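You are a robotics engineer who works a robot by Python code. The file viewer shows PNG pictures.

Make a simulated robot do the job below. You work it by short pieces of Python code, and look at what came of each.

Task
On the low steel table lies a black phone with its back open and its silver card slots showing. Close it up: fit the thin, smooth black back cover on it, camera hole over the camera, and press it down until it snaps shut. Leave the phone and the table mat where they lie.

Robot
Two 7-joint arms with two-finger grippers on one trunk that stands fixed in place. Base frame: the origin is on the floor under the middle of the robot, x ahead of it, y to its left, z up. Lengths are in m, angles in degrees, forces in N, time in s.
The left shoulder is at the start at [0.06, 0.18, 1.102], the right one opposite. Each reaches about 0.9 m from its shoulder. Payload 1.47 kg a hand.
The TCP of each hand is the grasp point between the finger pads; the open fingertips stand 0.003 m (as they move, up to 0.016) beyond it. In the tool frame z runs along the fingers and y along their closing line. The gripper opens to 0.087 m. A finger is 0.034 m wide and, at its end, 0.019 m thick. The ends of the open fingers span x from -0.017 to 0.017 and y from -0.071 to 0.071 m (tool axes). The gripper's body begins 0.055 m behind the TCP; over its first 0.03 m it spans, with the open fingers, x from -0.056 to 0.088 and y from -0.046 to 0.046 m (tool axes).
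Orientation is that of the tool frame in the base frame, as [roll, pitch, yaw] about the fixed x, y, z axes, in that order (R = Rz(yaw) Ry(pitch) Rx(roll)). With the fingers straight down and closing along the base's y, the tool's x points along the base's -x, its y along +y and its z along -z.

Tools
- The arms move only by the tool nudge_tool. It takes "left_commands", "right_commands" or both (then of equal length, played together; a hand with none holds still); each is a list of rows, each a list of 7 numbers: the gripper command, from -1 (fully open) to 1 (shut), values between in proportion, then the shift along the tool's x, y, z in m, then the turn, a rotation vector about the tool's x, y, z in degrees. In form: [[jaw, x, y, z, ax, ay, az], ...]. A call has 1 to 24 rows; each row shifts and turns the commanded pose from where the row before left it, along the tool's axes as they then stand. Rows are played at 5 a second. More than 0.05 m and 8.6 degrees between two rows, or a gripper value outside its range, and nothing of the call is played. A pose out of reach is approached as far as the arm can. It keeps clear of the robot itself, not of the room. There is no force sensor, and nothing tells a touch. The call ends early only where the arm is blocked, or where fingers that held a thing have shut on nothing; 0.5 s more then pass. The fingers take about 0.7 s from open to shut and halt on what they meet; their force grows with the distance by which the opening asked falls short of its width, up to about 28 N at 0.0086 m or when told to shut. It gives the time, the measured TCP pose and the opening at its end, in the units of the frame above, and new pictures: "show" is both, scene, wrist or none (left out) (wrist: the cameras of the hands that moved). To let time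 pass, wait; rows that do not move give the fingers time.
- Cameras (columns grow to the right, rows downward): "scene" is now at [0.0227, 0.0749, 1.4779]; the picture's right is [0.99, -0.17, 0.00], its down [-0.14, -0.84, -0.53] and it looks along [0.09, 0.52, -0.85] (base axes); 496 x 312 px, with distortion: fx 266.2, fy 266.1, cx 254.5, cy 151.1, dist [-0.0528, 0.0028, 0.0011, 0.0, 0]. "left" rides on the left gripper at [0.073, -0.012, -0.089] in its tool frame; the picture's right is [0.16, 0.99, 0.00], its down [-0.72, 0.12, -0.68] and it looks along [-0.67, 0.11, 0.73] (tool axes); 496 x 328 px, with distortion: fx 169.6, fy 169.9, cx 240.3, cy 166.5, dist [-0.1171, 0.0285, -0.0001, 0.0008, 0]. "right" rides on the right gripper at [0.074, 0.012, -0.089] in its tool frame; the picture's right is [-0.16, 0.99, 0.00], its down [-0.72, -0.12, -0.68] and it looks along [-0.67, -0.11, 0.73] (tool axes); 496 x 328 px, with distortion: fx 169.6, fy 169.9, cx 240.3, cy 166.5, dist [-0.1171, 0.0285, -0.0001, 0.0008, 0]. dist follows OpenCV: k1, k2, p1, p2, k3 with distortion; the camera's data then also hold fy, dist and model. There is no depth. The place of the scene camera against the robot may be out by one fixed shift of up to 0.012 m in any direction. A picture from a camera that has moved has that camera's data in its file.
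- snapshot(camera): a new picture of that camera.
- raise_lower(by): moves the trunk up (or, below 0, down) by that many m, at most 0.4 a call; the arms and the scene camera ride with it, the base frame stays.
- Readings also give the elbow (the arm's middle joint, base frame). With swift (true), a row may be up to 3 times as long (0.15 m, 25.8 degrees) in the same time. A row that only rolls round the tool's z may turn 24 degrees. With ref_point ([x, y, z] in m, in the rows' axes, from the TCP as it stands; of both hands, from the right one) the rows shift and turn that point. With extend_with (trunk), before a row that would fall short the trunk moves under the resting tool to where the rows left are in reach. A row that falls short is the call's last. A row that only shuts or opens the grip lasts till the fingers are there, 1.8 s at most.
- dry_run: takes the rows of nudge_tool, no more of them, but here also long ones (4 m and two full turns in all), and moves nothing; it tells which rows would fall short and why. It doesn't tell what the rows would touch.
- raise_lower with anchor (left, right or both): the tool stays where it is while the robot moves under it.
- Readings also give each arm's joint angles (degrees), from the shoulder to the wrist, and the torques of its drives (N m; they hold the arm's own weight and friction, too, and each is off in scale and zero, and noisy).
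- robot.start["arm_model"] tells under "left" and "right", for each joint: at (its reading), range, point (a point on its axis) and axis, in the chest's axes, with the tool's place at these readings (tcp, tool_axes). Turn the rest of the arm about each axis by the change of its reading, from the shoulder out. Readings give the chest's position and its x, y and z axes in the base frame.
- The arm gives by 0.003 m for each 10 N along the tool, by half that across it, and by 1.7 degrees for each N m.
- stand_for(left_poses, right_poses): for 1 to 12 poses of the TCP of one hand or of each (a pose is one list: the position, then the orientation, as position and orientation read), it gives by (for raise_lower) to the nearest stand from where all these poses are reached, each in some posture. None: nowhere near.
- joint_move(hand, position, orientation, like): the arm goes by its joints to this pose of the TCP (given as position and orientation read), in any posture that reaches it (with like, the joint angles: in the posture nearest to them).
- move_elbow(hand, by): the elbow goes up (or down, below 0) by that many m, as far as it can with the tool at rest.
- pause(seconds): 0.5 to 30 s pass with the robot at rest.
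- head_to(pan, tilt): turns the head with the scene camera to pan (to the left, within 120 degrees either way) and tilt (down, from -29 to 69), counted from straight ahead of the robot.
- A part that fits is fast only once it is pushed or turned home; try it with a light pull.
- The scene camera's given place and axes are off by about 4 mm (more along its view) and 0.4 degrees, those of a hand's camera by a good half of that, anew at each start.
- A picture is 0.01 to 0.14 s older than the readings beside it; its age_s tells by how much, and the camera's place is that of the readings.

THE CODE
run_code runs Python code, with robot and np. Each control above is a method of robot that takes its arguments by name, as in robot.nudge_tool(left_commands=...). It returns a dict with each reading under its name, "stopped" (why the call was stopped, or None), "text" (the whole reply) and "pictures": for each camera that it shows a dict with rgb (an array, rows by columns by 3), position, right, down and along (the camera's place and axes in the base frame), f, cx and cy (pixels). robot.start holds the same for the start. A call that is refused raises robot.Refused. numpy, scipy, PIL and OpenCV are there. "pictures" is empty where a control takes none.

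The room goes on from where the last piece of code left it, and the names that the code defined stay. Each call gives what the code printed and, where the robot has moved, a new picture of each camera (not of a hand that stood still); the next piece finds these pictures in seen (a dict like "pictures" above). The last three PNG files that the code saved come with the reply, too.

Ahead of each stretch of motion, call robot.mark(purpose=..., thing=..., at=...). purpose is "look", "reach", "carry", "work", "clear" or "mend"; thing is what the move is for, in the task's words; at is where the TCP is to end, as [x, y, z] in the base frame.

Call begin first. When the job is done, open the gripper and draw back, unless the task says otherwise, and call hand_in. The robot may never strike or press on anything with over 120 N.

Request:
begin()

```text
The code runs in /workdir/runs/start0.
time: 0.0
left_position: [0.0685, 0.5811, 0.7229]
left_orientation: [179.9, 0.1, 180.0]
left_width: 0.0869
left_joint angles: [100.2, 41.7, 13.9, 114.2, -62.6, 9.9, -30.7]
left_joint torques: [1.37, -19.7, 2.02, 1.34, 0.17, 0.3, 0.25]
left_elbow: [0.0199, 0.5173, 1.2444]
right_position: [0.5678, 0.0225, 0.6948]
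right_orientation: [180.0, 0.0, -180.0]
right_width: 0.0866
right_joint angles: [-25.9, 81.9, -19.0, 79.2, 0.4, 27.1, 21.5]
right_joint torques: [-7.64, -23.15, -0.6, -4.88, 0.05, -0.05, 0.21]
right_elbow: [0.3945, -0.0444, 1.169]
trunk travel left (down, up): [-0.102, 0.128]
chest position: [0.0302, 0.0001, 1.1015]
chest axes: [[1.0, 0.0, 0.0], [0.0, 1.0, 0.0], [0.0, 0.0, 1.0]]
head pan, tilt: [80.4, 57.9]
at 0 s; pictures: scene, right, left
```

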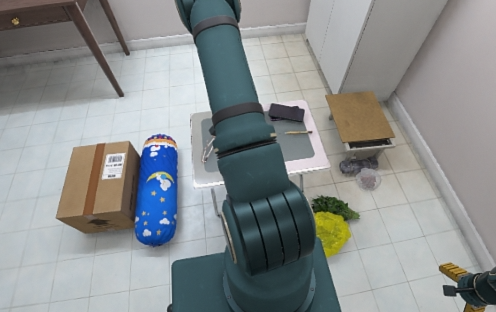

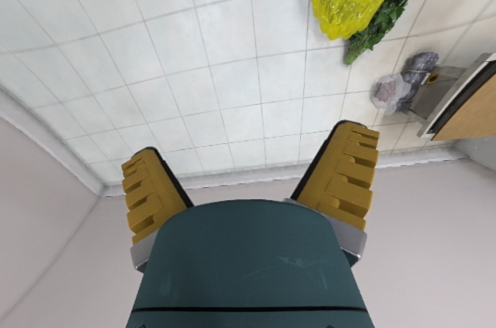

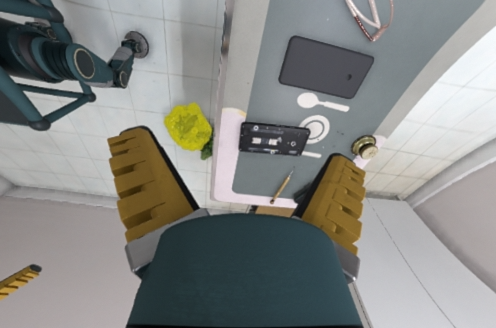

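```python
import cv2, json
from PIL import Image
print(robot.start.keys())
print(robot.start['text'])
print(robot.start['arm_model'])
P=robot.start['pictures']
for k,p in P.items():
    print(k,{a:b for a,b in p.items() if a!='rgb'})
def up(p,name,box=None,s=3):
    im=p['rgb'] if isinstance(p,dict) else p
    if box: im=im[box[1]:box[3],box[0]:box[2]]
    Image.fromarray(cv2.resize(np.ascontiguousarray(im),None,fx=s,fy=s,interpolation=cv2.INTER_CUBIC)).save(name)
up(P['left'],'l.png',s=3)
up(P['scene'],'s.png',(160,70,400,230),s=6)
up(P['left'],'l2.png',(220,20,400,210),s=7)
```

```text
dict_keys(['stopped', 'text', 'time', 'left_position', 'left_orientation', 'left_width', 'left_joint angles', 'left_joint torques', 'left_elbow', 'right_position', 'right_orientation', 'right_width', 'right_joint angles', 'right_joint torques', 'right_elbow', 'trunk travel left (down, up)', 'chest position', 'chest axes', 'head pan, tilt', 'pictures', 'arm_model'])
time: 0.0
left_position: [0.0685, 0.5811, 0.7229]
left_orientation: [179.9, 0.1, 180.0]
left_width: 0.0869
left_joint angles: [100.2, 41.7, 13.9, 114.2, -62.6, 9.9, -30.7]
left_joint torques: [1.37, -19.7, 2.02, 1.34, 0.17, 0.3, 0.25]
left_elbow: [0.0199, 0.5173, 1.2444]
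right_position: [0.5678, 0.0225, 0.6948]
right_orientation: [180.0, 0.0, -180.0]
right_width: 0.0866
right_joint angles: [-25.9, 81.9, -19.0, 79.2, 0.4, 27.1, 21.5]
right_joint torques: [-7.64, -23.15, -0.6, -4.88, 0.05, -0.05, 0.21]
right_elbow: [0.3945, -0.0444, 1.169]
trunk travel left (down, up): [-0.102, 0.128]
chest position: [0.0302, 0.0001, 1.1015]
chest axes: [[1.0, 0.0, 0.0], [0.0, 1.0, 0.0], [0.0, 0.0, 1.0]]
head pan, tilt: [80.4, 57.9]
{'left': {'at': [100.19, 41.71, 13.92, 114.24, -62.57, 9.87, -30.69], 'range': [[-129.0, 129.0], [-84.0, 118.0], [-147.0, 147.0], [2.0, 147.0], [-164.0, 164.0], [-115.0, 115.0], [-172.0, 172.0]], 'point': [[0.03, 0.1229, -0.1556], [0.03, 0.1797, 0.0], [0.0172, 0.2748, 0.0521], [-0.0088, 0.5151, 0.1411], [0.0047, 0.5619, 0.0381], [0.0384, 0.5819, -0.187], [0.0384, 0.5819, -0.257]], 'axis': [[0.0, 0.3429, 0.9394], [-0.9842, -0.1662, 0.0607], [0.1177, -0.8711, -0.4768], [-0.9871, -0.0501, -0.1521], [-0.1473, -0.0877, 0.9852], [-0.5103, 0.86, 0.0002], [0.0001, -0.0002, 1.0]], 'slides': [False, False, False, False, False, False, False], 'tcp': [0.0384, 0.5819, -0.3794], 'tool_axes': [[-1.0, 0.0001, 0.0001], [0.0001, 1.0, 0.0002], [-0.0001, 0.0002, -1.0]]}, 'right': {'at': [-25.87, 81.87, -18.96, 79.17, 0.36, 27.12, 21.46], 'range': [[-129.0, 129.0], [-84.0, 118.0], [-147.0, 147.0], [2.0, 147.0], [-164.0, 164.0], [-115.0, 115.0], [-172.0, 172.0]], 'point': [[0.03, -0.1229, -0.1556], [0.03, -0.1797, 0.0], [0.1273, -0.1407, 0.0307], [0.3641, -0.0458, 0.0663], [0.4407, -0.0155, -0.0123], [0.5378, 0.0226, -0.2156], [0.5378, 0.0226, -0.2856]], 'axis': [[0.0, 0.3429, -0.9394], [-0.4364, 0.8452, 0.3085], [0.8907, 0.3573, 0.281], [-0.3714, 0.9285, -0.0035], [0.4248, 0.1666, -0.8898], [-0.3662, 0.9305, -0.0006], [0.0006, -0.0004, -1.0]], 'slides':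 [False, False, False, False, False, False, False], 'tcp': [0.5379, 0.0225, -0.408], 'tool_axes': [[-1.0, -0.0004, -0.0006], [-0.0004, 1.0, -0.0004], [0.0006, -0.0004, -1.0]]}}
scene {'position': array([0.0227, 0.0749, 1.4779]), 'right': array([ 0.9859, -0.1676,  0.    ]), 'down': array([-0.142 , -0.8355, -0.5307]), 'along': array([ 0.089 ,  0.5232, -0.8475]), 'f': 266.2, 'cx': 254.5, 'cy': 151.1, 'fy': 266.1, 'dist': array([-0.0528,  0.0028,  0.0011,  0.    ,  0.    ]), 'model': 'radial', 'age_s': 0.08}
right {'position': array([0.4949, 0.035 , 0.7839]), 'right': array([ 1.582e-01,  9.874e-01, -7.000e-04]), 'down': array([ 0.7236, -0.1155,  0.6805]), 'along': array([ 0.6718, -0.1082, -0.7328]), 'f': 169.6, 'cx': 240.3, 'cy': 166.5, 'fy': 169.9, 'dist': array([-1.171e-01,  2.850e-02, -1.000e-04,  8.000e-04,  0.000e+00]), 'model': 'radial', 'age_s': 0.085}
left {'position': array([-0.0047,  0.5709,  0.8109]), 'right': array([-0.1576,  0.9875,  0.0014]), 'down': array([0.7243, 0.1146, 0.6799]), 'along': array([ 0.6712,  0.1082, -0.7334]), 'f': 169.6, 'cx': 240.3, 'cy': 166.5, 'fy': 169.9, 'dist': array([-1.171e-01,  2.850e-02, -1.000e-04,  8.000e-04,  0.000e+00]), 'model': 'radial', 'age_s': 0.091}
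at 0 s; pictures: l.png, s.png, l2.png
```

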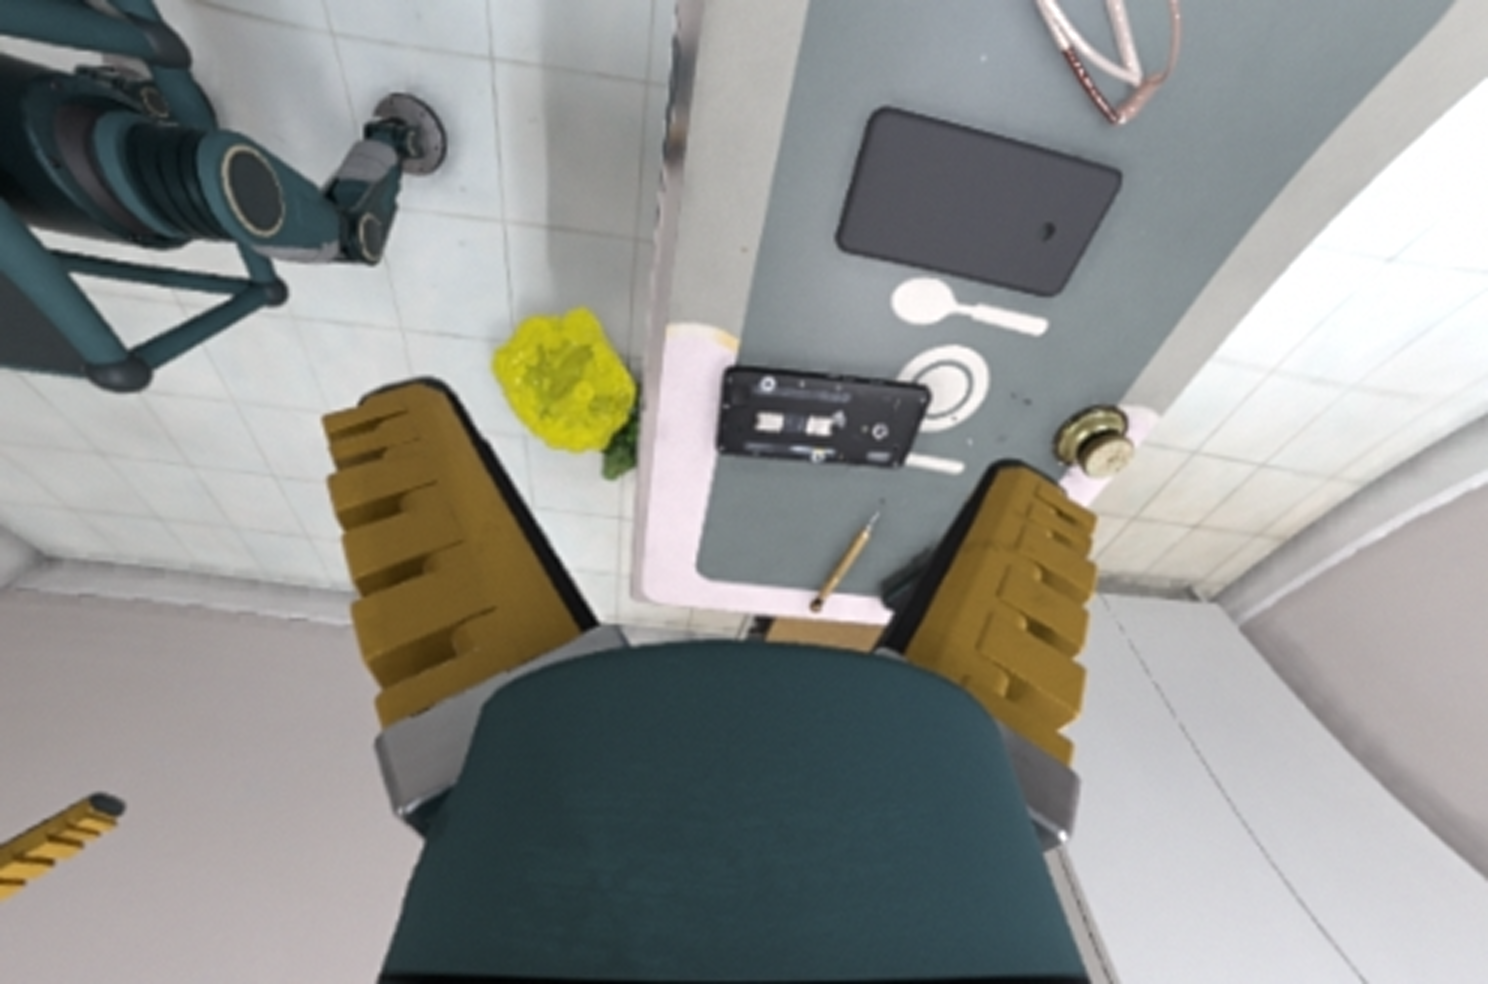

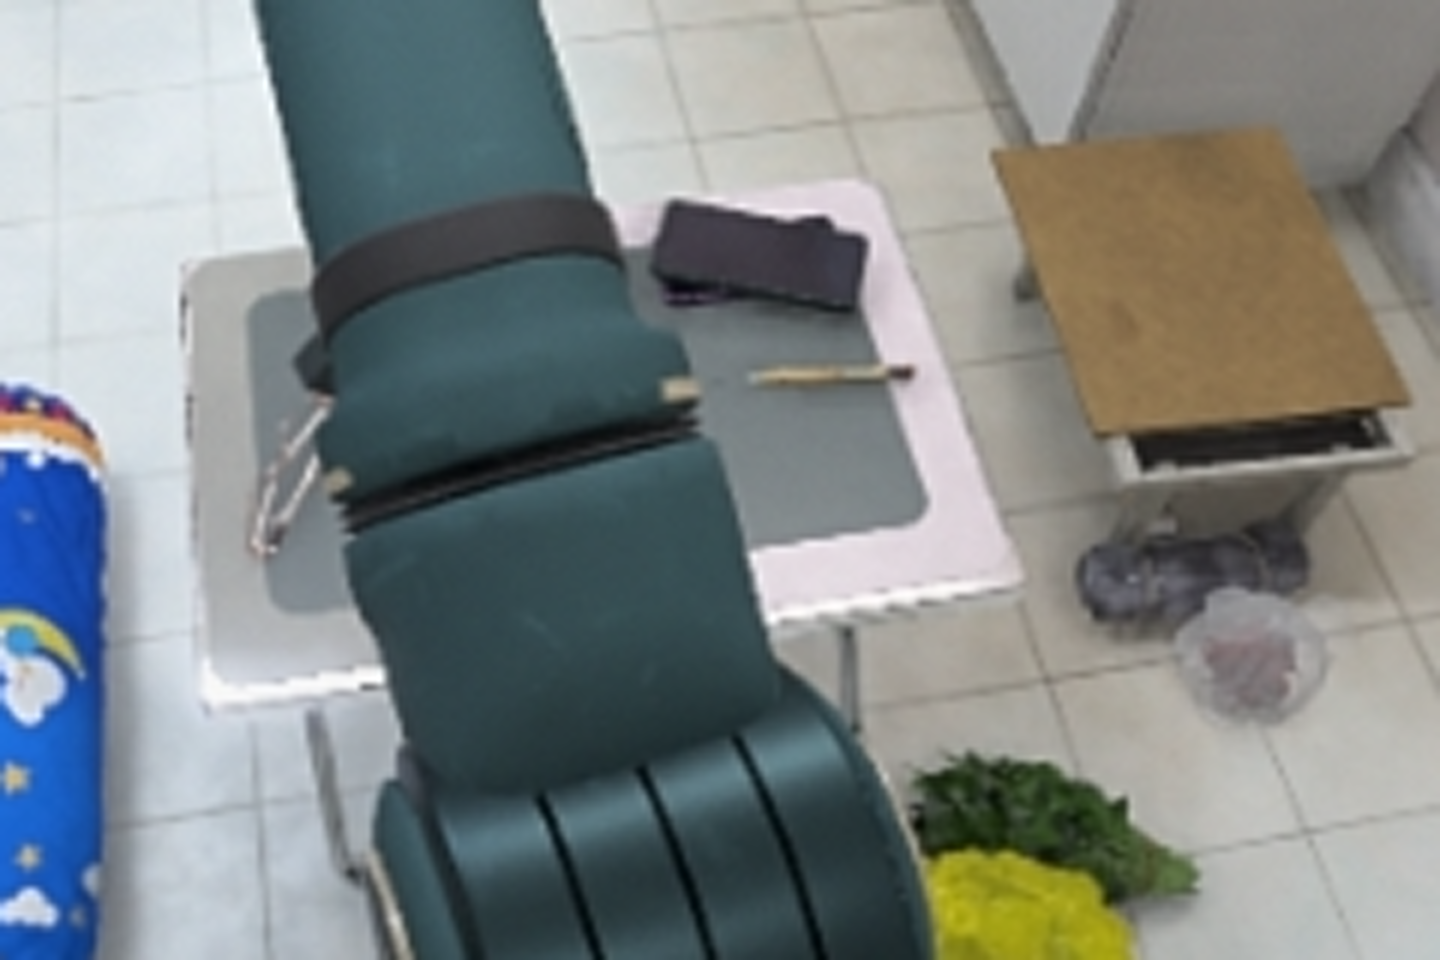

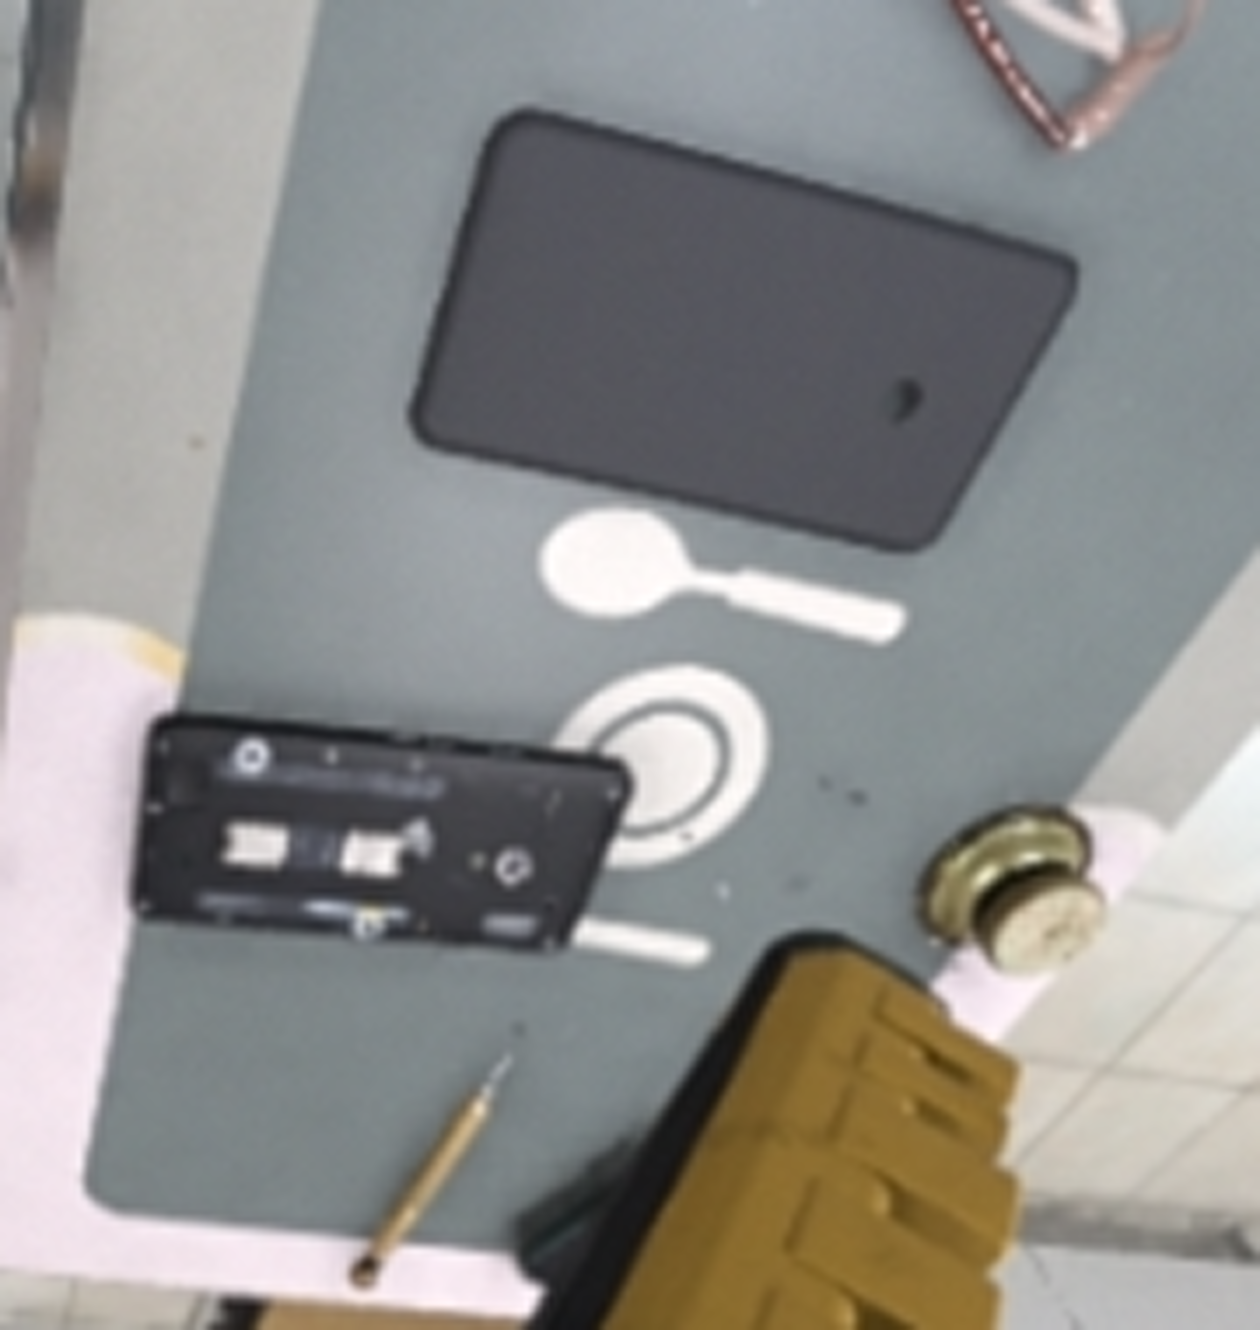

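```python
from scipy.spatial.transform import Rotation as Rot
from scipy.optimize import least_squares
def KD(p): return np.array([[p['f'],0,p['cx']],[0,p['fy'],p['cy']],[0,0,1.]]),np.array(p['dist'],float)
def Rc(p): 
    M=np.array([p['right'],p['down'],p['along']]).T
    u,s,v=np.linalg.svd(M); return u@v
def ray(p,uv):
    K,D=KD(p)
    n=cv2.undistortPointsIter(np.array(uv,float).reshape(-1,1,2),K,D,None,None,(3,100,1e-9)).reshape(-1,2)
    d=np.c_[n,np.ones(len(n))]@Rc(p).T
    return d/np.linalg.norm(d,axis=1)[:,None]
def onz(p,uv,z):
    d=ray(p,uv); o=np.array(p['position'])
    return o+d*((z-o[2])/d[:,2])[:,None]
def proj(p,X):
    K,D=KD(p)
    c=(np.array(X,float).reshape(-1,3)-p['position'])@Rc(p)
    x=c[:,0]/c[:,2];y=c[:,1]/c[:,2];r2=x*x+y*y
    k=1+D[0]*r2+D[1]*r2*r2+D[4]*r2**3
    xd=x*k+2*D[2]*x*y+D[3]*(r2+2*x*x); yd=y*k+D[2]*(r2+2*y*y)+2*D[3]*x*y
    return np.c_[K[0,0]*xd+K[0,2],K[1,1]*yd+K[1,2]]
def tri(obs):
    A=np.zeros((3,3));b=np.zeros(3)
    for p,uv in obs:
        d=ray(p,uv)[0];M=np.eye(3)-np.outer(d,d);A+=M;b+=M@p['position']
    X=np.linalg.solve(A,b)
    return X,[np.round(proj(p,X)[0]-uv,2) for p,uv in obs]
np.set_printoptions(precision=4,suppress=True)
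S0,L0=P['scene'],P['left']
def sc(x,y): return np.array([160+(x+.5)/6-.5,70+(y+.5)/6-.5])
def l2(x,y): return np.array([220+(x+.5)/7-.5,20+(y+.5)/7-.5])
def l1(x,y): return np.array([(x+.5)/3-.5,(y+.5)/3-.5])
print('pen end',tri([(S0,sc(912,372)),(L0,l2(363,1275))]))
print('pen tip',tri([(S0,sc(755,378)),(L0,l2(482,1100))]))
print('mat corner',tri([(S0,sc(924,518)),(L0,l2(93,1203))]))
print('table corner',tri([(S0,sc(1018,578)),(L0,l1(645,598))]))
```

```text
pen end (array([0.3941, 0.7292, 0.5139]), [array([-0., -0.]), array([-0., -0.])])
pen tip (array([0.2741, 0.7366, 0.5232]), [array([-0.  ,  0.04]), array([0.05, 0.04])])
mat corner (array([0.3694, 0.6089, 0.508 ]), [array([ 0.07, -0.27]), array([-0.29, -0.31])])
table corner (array([0.4261, 0.5581, 0.4973]), [array([ 0.21, -0.73]), array([-0.7 , -0.78])])
at 0 s; pictures: none, as the robot has not moved
```

```python
def avg(cam,n=8):
    ps=[robot.snapshot(camera=cam)['pictures'][cam] for i in range(n)]
    p=dict(ps[-1]); p['f32']=np.mean([q['rgb'].astype(np.float32) for q in ps],0); p['rgb']=np.clip(p['f32']+.5,0,255).astype(np.uint8)
    return p
def ortho(p,z,x0,x1,y0,y1,res=0.0003,name=None,grid=0.02,gam=1):
    xs=np.arange(x0,x1,res);ys=np.arange(y1,y0,-res)
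    X,Y=np.meshgrid(xs,ys)
    uv=proj(p,np.c_[X.ravel(),Y.ravel(),np.full(X.size,z)]).astype(np.float32)
    im=cv2.remap(p['rgb'],uv[:,0].reshape(X.shape),uv[:,1].reshape(X.shape),cv2.INTER_CUBIC)
    im=(255*(im/255.)**gam).astype(np.uint8)
    if grid:
        for x in np.arange(np.ceil(x0/grid)*grid,x1,grid):
            c=int(round((x-x0)/res));cv2.line(im,(c,0),(c,12),(255,0,0),1);cv2.putText(im,'%.2f'%x,(c-15,25),0,.4,(255,0,0))
            for y in np.arange(np.ceil(y0/grid)*grid,y1,grid):
                cv2.circle(im,(c,int(round((y1-y)/res))),1,(255,0,0),-1)
        for y in np.arange(np.ceil(y0/grid)*grid,y1,grid):
            r=int(round((y1-y)/res));cv2.line(im,(0,r),(12,r),(255,0,0),1);cv2.putText(im,'%.2f'%y,(14,r+4),0,.4,(255,0,0))
    if name: Image.fromarray(im).save(name)
    return im
L0a=avg('left');S0a=avg('scene')
print({a:b for a,b in L0a.items() if a not in('rgb','f32')})
ortho(L0a,0.512,-0.08,0.32,0.54,0.9,name='o.png',gam=.8);
up(L0a,'l2.png',(230,110,320,165),s=14)
up(L0a,'l3.png',(270,25,385,105),s=12)
```

```text
{'position': array([-0.0047,  0.5709,  0.8109]), 'right': array([-0.1576,  0.9875,  0.0014]), 'down': array([0.7243, 0.1146, 0.6799]), 'along': array([ 0.6712,  0.1082, -0.7334]), 'f': 169.6, 'cx': 240.3, 'cy': 166.5, 'fy': 169.9, 'dist': array([-0.1171,  0.0285, -0.0001,  0.0008,  0.    ]), 'model': 'radial', 'age_s': 0.091}
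at 0 s; pictures: o.png, l2.png, l3.png
```

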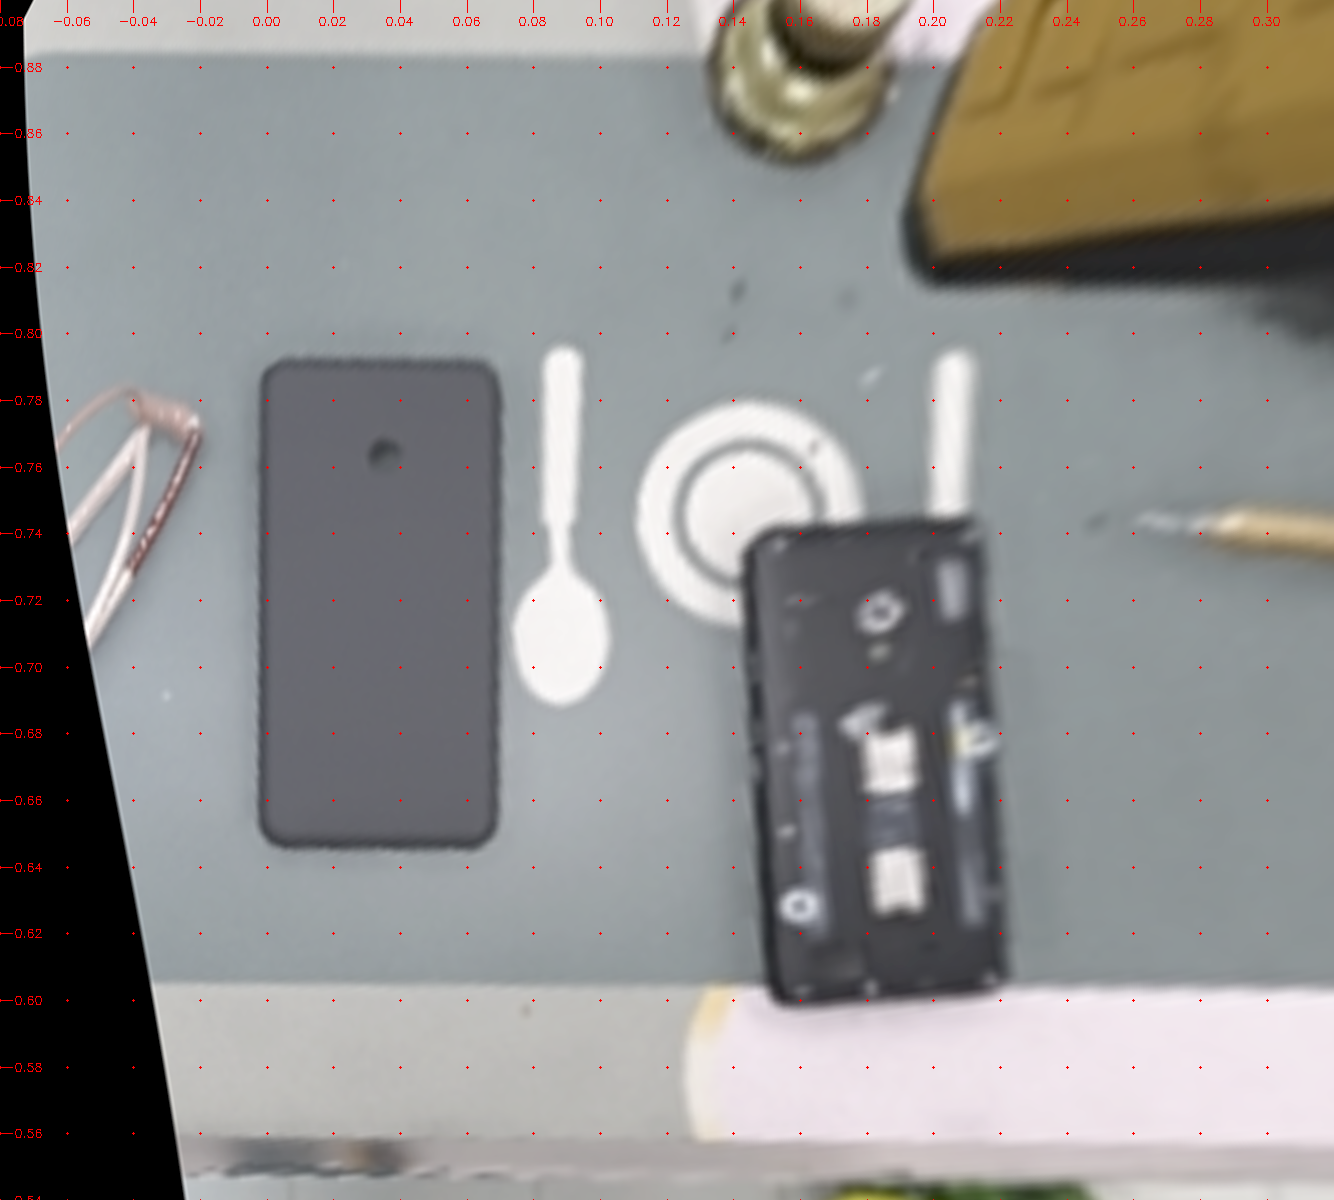

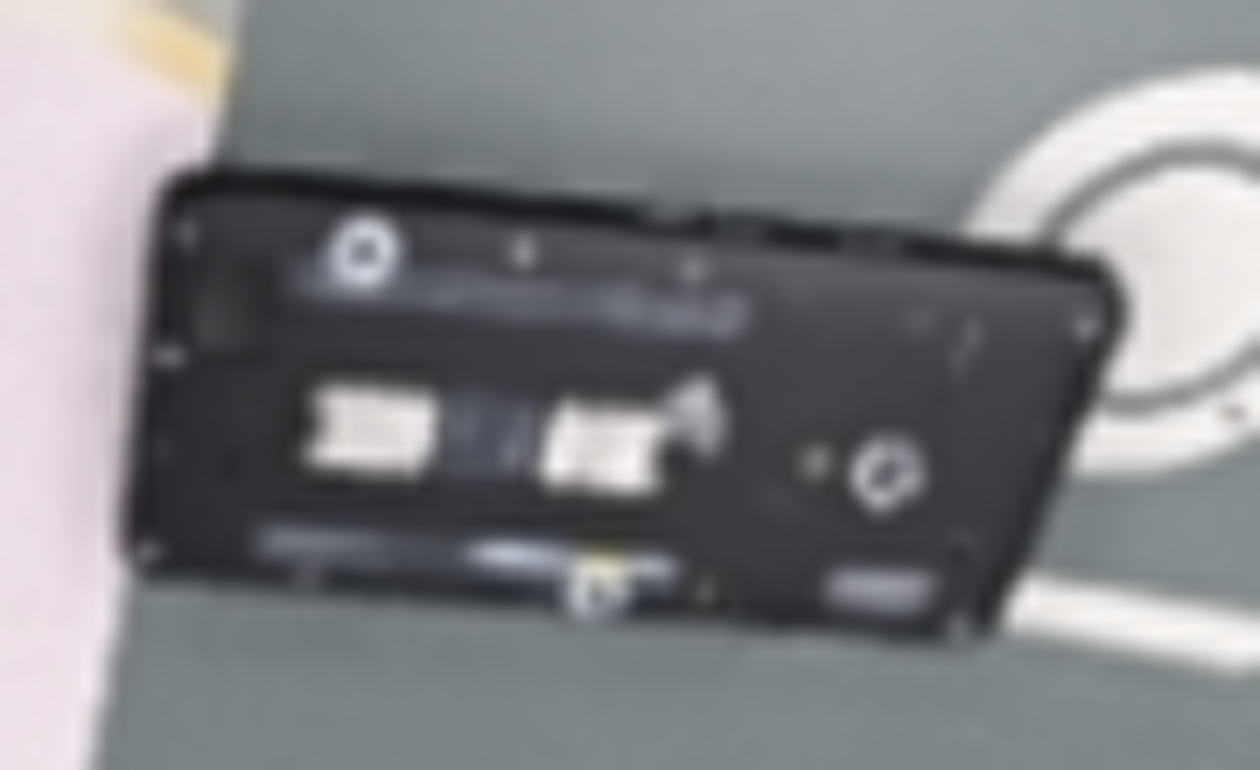

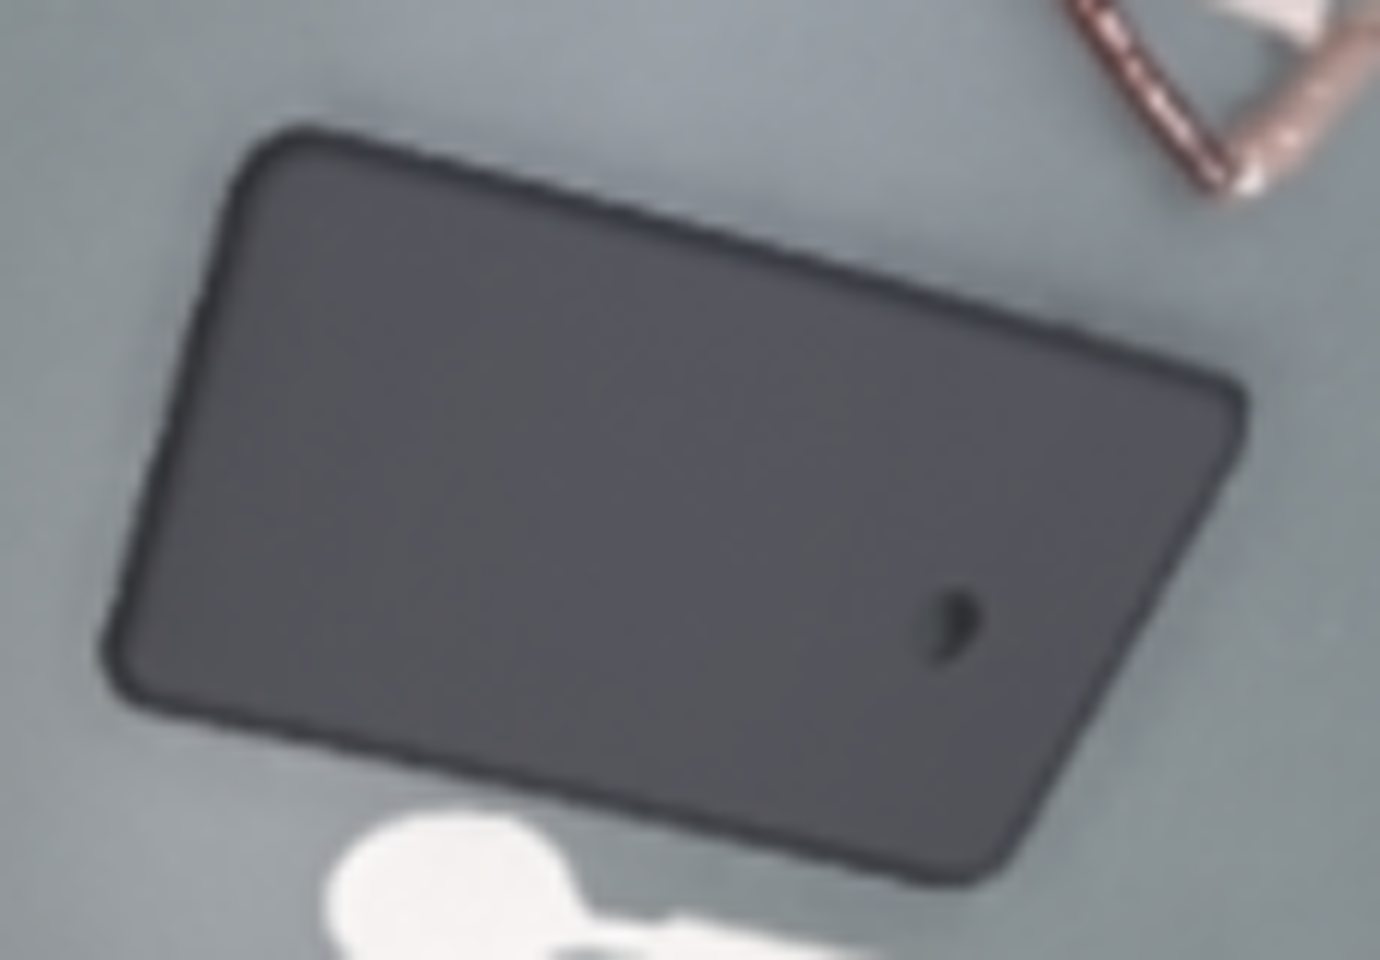

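```python
def RE(o): return Rot.from_euler('xyz',o,degrees=True)
def pose(r): return np.array(r['left_position'],float),RE(r['left_orientation'])
def down(yaw): return RE([180,0,yaw])   # yaw = heading of tool x
def jaw(w): return float(np.clip(1-2*w/0.087,-1,1))
def mkrows(p0,R0,pts):
    rows=[];p,R=np.array(p0),R0
    for q,Q,j in pts:
        rows.append([float(j)]+[float(v) for v in R.inv().apply(np.array(q)-p)]+[float(v) for v in (R.inv()*Q).as_rotvec(degrees=True)])
        p,R=np.array(q),Q
    return rows
def seg(p0,R0,p1,R1,n,j0,j1=None,via=None):
    j1=j0 if j1 is None else j1
    out=[];rv=(R0.inv()*R1).as_rotvec();p0=np.array(p0);p1=np.array(p1)
    for i in range(1,n+1):
        t=i/n;s=.5*t+.5*(3*t*t-2*t**3)
        if via is None: q=p0+(p1-p0)*s
        else:
            c=[p0]+[np.array(v) for v in via]+[p1]
            while len(c)>1: c=[a+(b-a)*s for a,b in zip(c,c[1:])]
            q=c[0]
        out.append((q,R0*Rot.from_rotvec(rv*s),j0+(j1-j0)*s))
    return out
def show(r):
    for k in ('stopped','time','left_position','left_orientation','left_width','left_joint angles','left_joint torques','chest position'): print(k,r.get(k))
p0,R0=pose(robot.start)
camT=R0.inv().apply(L0['position']-p0); camR=R0.inv().as_matrix()@Rc(L0)
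print(camT,camR)
def fake(p,R):
    q=dict(L0);M=R.as_matrix()@camR;q['position']=p+R.apply(camT);q['right'],q['down'],q['along']=M.T;return q
ph=np.array([[.145,.74,.515],[.214,.745,.515],[.223,.603,.515],[.153,.598,.515]])
cv_=np.array([[-.002,.792,.512],[.07,.792,.512],[.07,.645,.512],[-.002,.645,.512]])
for z in (.66,.62,.58,.55,.52):
    q=fake(np.array([.034,.712,z]),down(90));print(z,proj(q,ph).round().tolist(),proj(q,cv_).round().tolist())
print(robot.stand_for(left_poses=[[.034,.715,.515,180,0,90],[.185,.67,.52,180,0,94],[.182,.725,.52,180,0,94]])['text'])
pts=seg(p0,R0,[.034,.712,.61],down(90),14,-1)+seg([.034,.712,.61],down(90),[.034,.712,.515],down(90),5,-1)
print(robot.dry_run(left_commands=mkrows(p0,R0,pts))['text'])
```

```text
[ 0.073  -0.01   -0.0881] [[ 0.1576 -0.7255 -0.6699]
 [ 0.9875  0.1158  0.1069]
 [ 0.     -0.6784  0.7347]]
0.66 [[324.0, 83.0], [370.0, 90.0], [328.0, 165.0], [293.0, 162.0]] [[218.0, 10.0], [282.0, 23.0], [255.0, 133.0], [210.0, 127.0]]
0.62 [[338.0, 93.0], [388.0, 101.0], [337.0, 180.0], [299.0, 178.0]] [[213.0, 8.0], [290.0, 23.0], [257.0, 148.0], [206.0, 142.0]]
0.58 [[355.0, 108.0], [413.0, 116.0], [346.0, 199.0], [305.0, 197.0]] [[206.0, 4.0], [303.0, 24.0], [259.0, 167.0], [201.0, 160.0]]
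0.55 [[373.0, 123.0], [438.0, 131.0], [355.0, 215.0], [311.0, 215.0]] [[197.0, -1.0], [318.0, 25.0], [261.0, 185.0], [197.0, 178.0]]
0.52 [[396.0, 144.0], [477.0, 151.0], [365.0, 235.0], [317.0, 235.0]] [[182.0, -8.0], [341.0, 27.0], [264.0, 208.0], [191.0, 201.0]]
by: -0.1
every row is in reach
at 0 s; pictures: scene
```

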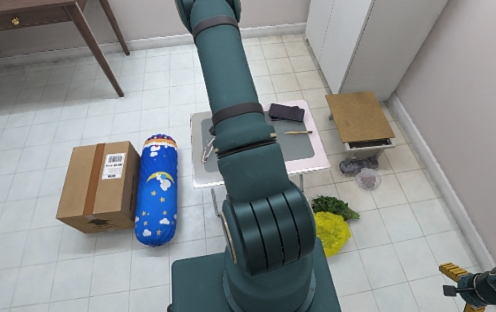

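```python
robot.mark(purpose="reach",thing="black back cover",at=[0.0685,0.581,0.628])
r=robot.raise_lower(by=-0.095);show(r)
L1=avg('left');r1=r
print({a:b for a,b in L1.items() if a not in('rgb','f32')})
ortho(L1,0.512,-0.08,0.32,0.54,0.9,name='o.png',gam=.8);
up(L1,'l.png',s=3)
```

```text
stopped None
time 1.8
left_position [0.0685, 0.5819, 0.6282]
left_orientation [179.9, 0.1, 180.0]
left_width 0.0869
left_joint angles [100.4, 41.8, 14.2, 114.2, -62.8, 10.0, -30.5]
left_joint torques [0.91, -19.44, 1.87, 1.19, 0.06, 0.2, 0.27]
chest position [0.03, -0.0004, 1.0067]
{'position': array([-0.0056,  0.5703,  0.7163]), 'right': array([-0.157 ,  0.9876, -0.0014]), 'down': array([0.724 , 0.1162, 0.68  ]), 'along': array([ 0.6718,  0.1057, -0.7332]), 'f': 169.6, 'cx': 240.3, 'cy': 166.5, 'fy': 169.9, 'dist': array([-0.1171,  0.0285, -0.0001,  0.0008,  0.    ]), 'model': 'radial', 'age_s': 0.083}
at 2 s; pictures: scene, right, left, o.png, l.png
```

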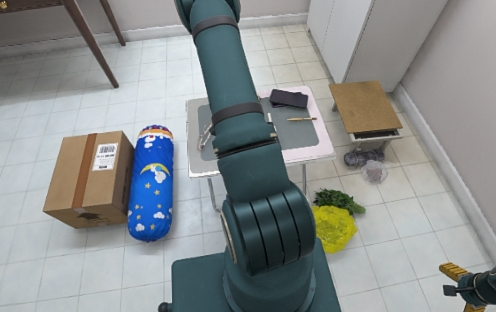

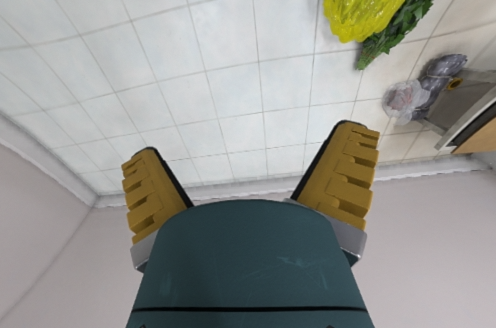

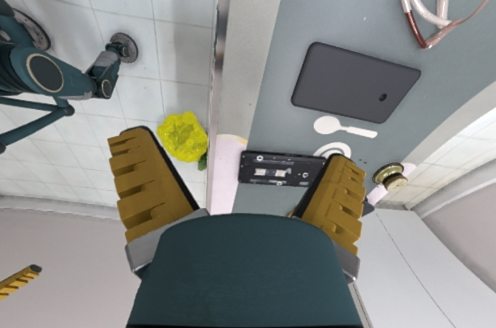

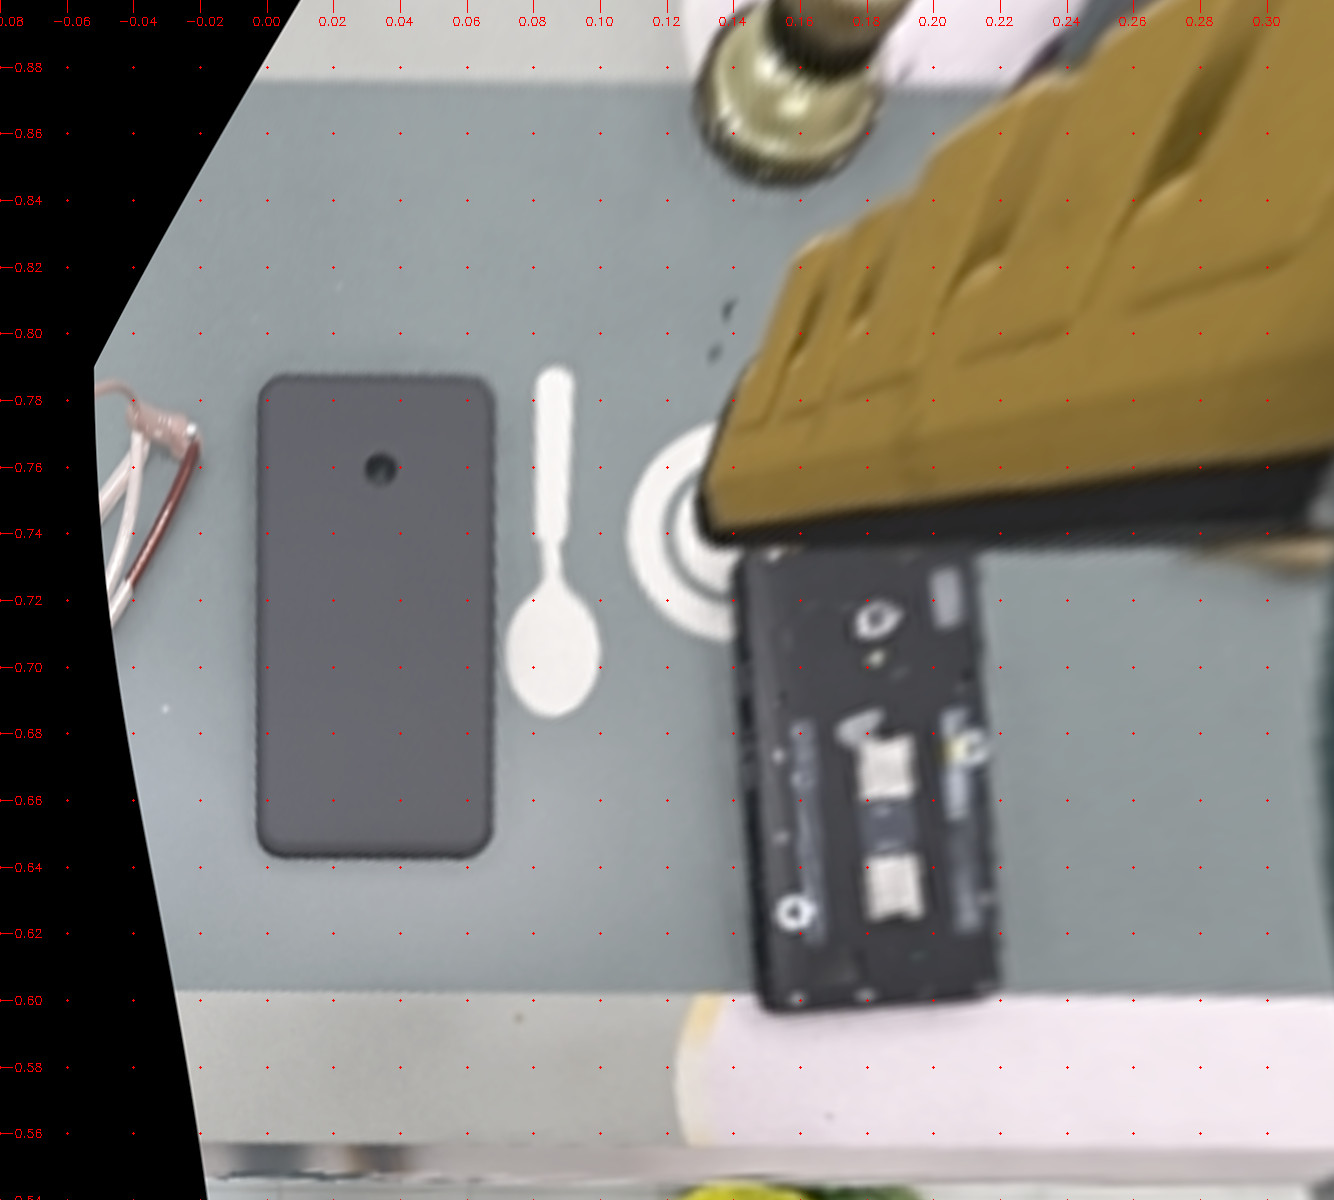

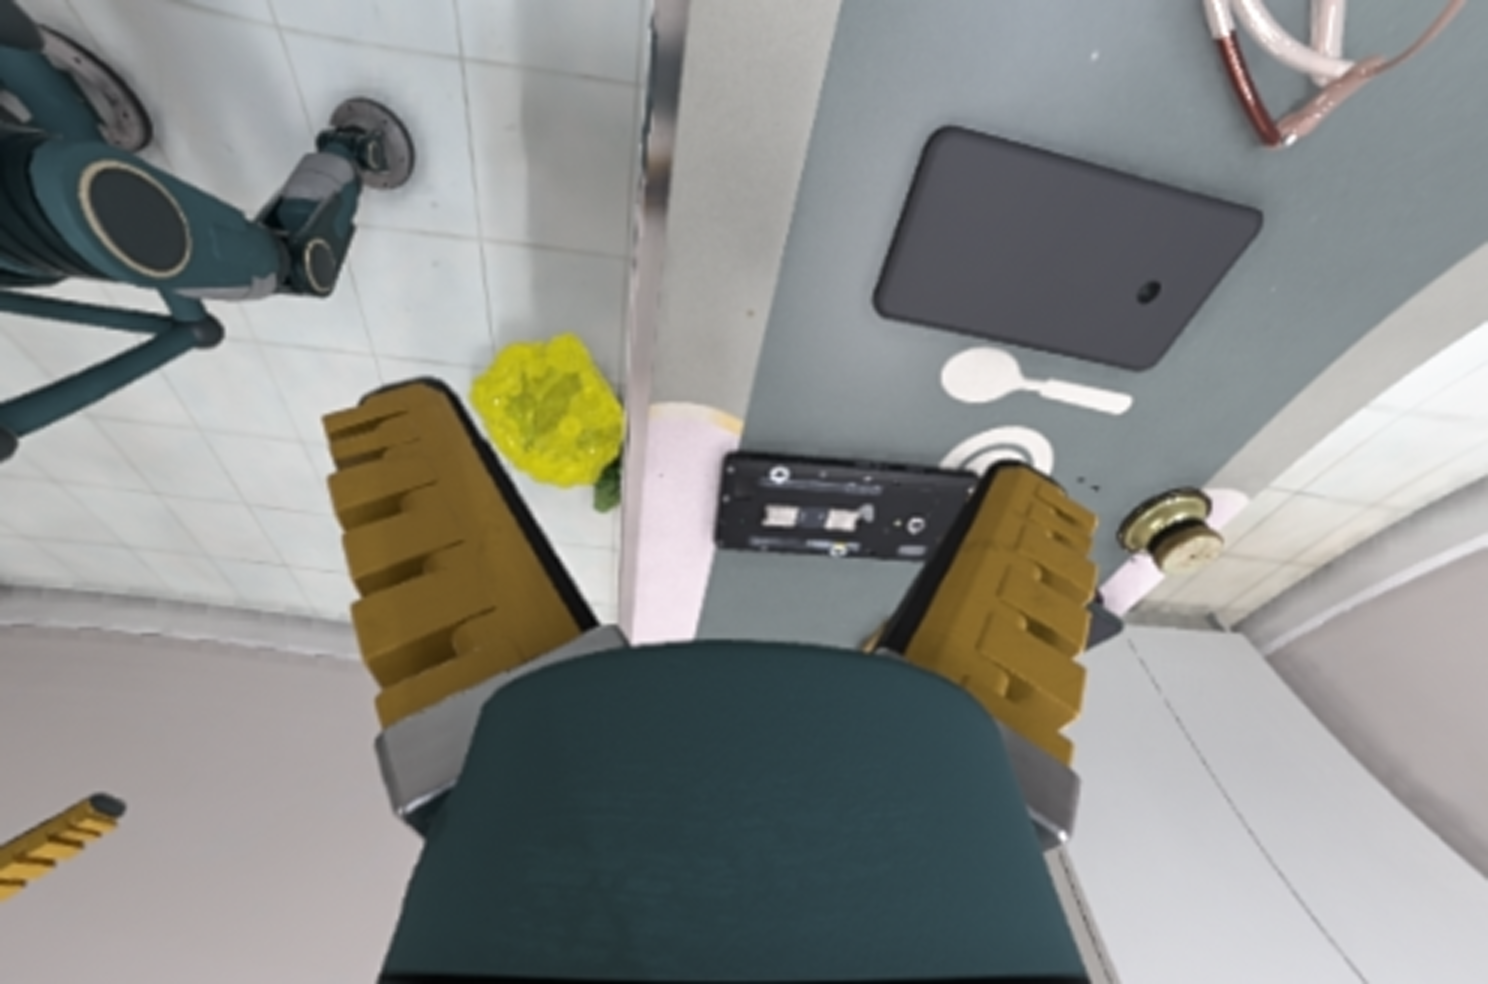

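```python
cp=np.array([0.0685,0.5816,0.6277]);cR=down(180)
log=[]
def play(pts,cam=True):
    global cp,cR
    rows=mkrows(cp,cR,pts)
    r=robot.nudge_tool(left_commands=rows)
    cp,cR=np.array(pts[-1][0]),pts[-1][1]
    show(r);print('cmd',cp,cR.as_euler('xyz',degrees=True))
    log.append((cp.copy(),cR,r))
    if cam:
        L=avg('left');L['r']=r;L['cp']=cp.copy();L['cR']=cR
        return L
    return r
L0a['r']=robot.start;L1['r']=r1
L0a['cp']=np.array([0.0685,0.5816,0.7227]);L0a['cR']=cR;L1['cp']=cp.copy();L1['cR']=cR
tgt=[.034,.715,.595]
pts=seg(cp,cR,tgt,down(90),14,-1)
print(robot.dry_run(left_commands=mkrows(cp,cR,pts))['text'])
robot.mark(purpose="reach",thing="black back cover",at=tgt)
L2=play(pts)
ortho(L2,0.505,-0.08,0.32,0.54,0.9,name='o.png',gam=.8);
up(L2,'l.png',s=3)
```

```text
every row is in reach
stopped None
time 5.1
left_position [0.0326, 0.7168, 0.5953]
left_orientation [-179.9, 0.2, 89.9]
left_width 0.0869
left_joint angles [119.8, 63.5, 46.5, 81.4, -65.4, 40.5, -141.2]
left_joint torques [2.56, -22.72, 5.88, 0.48, 0.07, 0.18, 0.27]
chest position [0.0301, -0.0003, 1.0062]
cmd [0.034 0.715 0.595] [180.   0.  90.]
at 5 s; pictures: scene, left, o.png, l.png
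```

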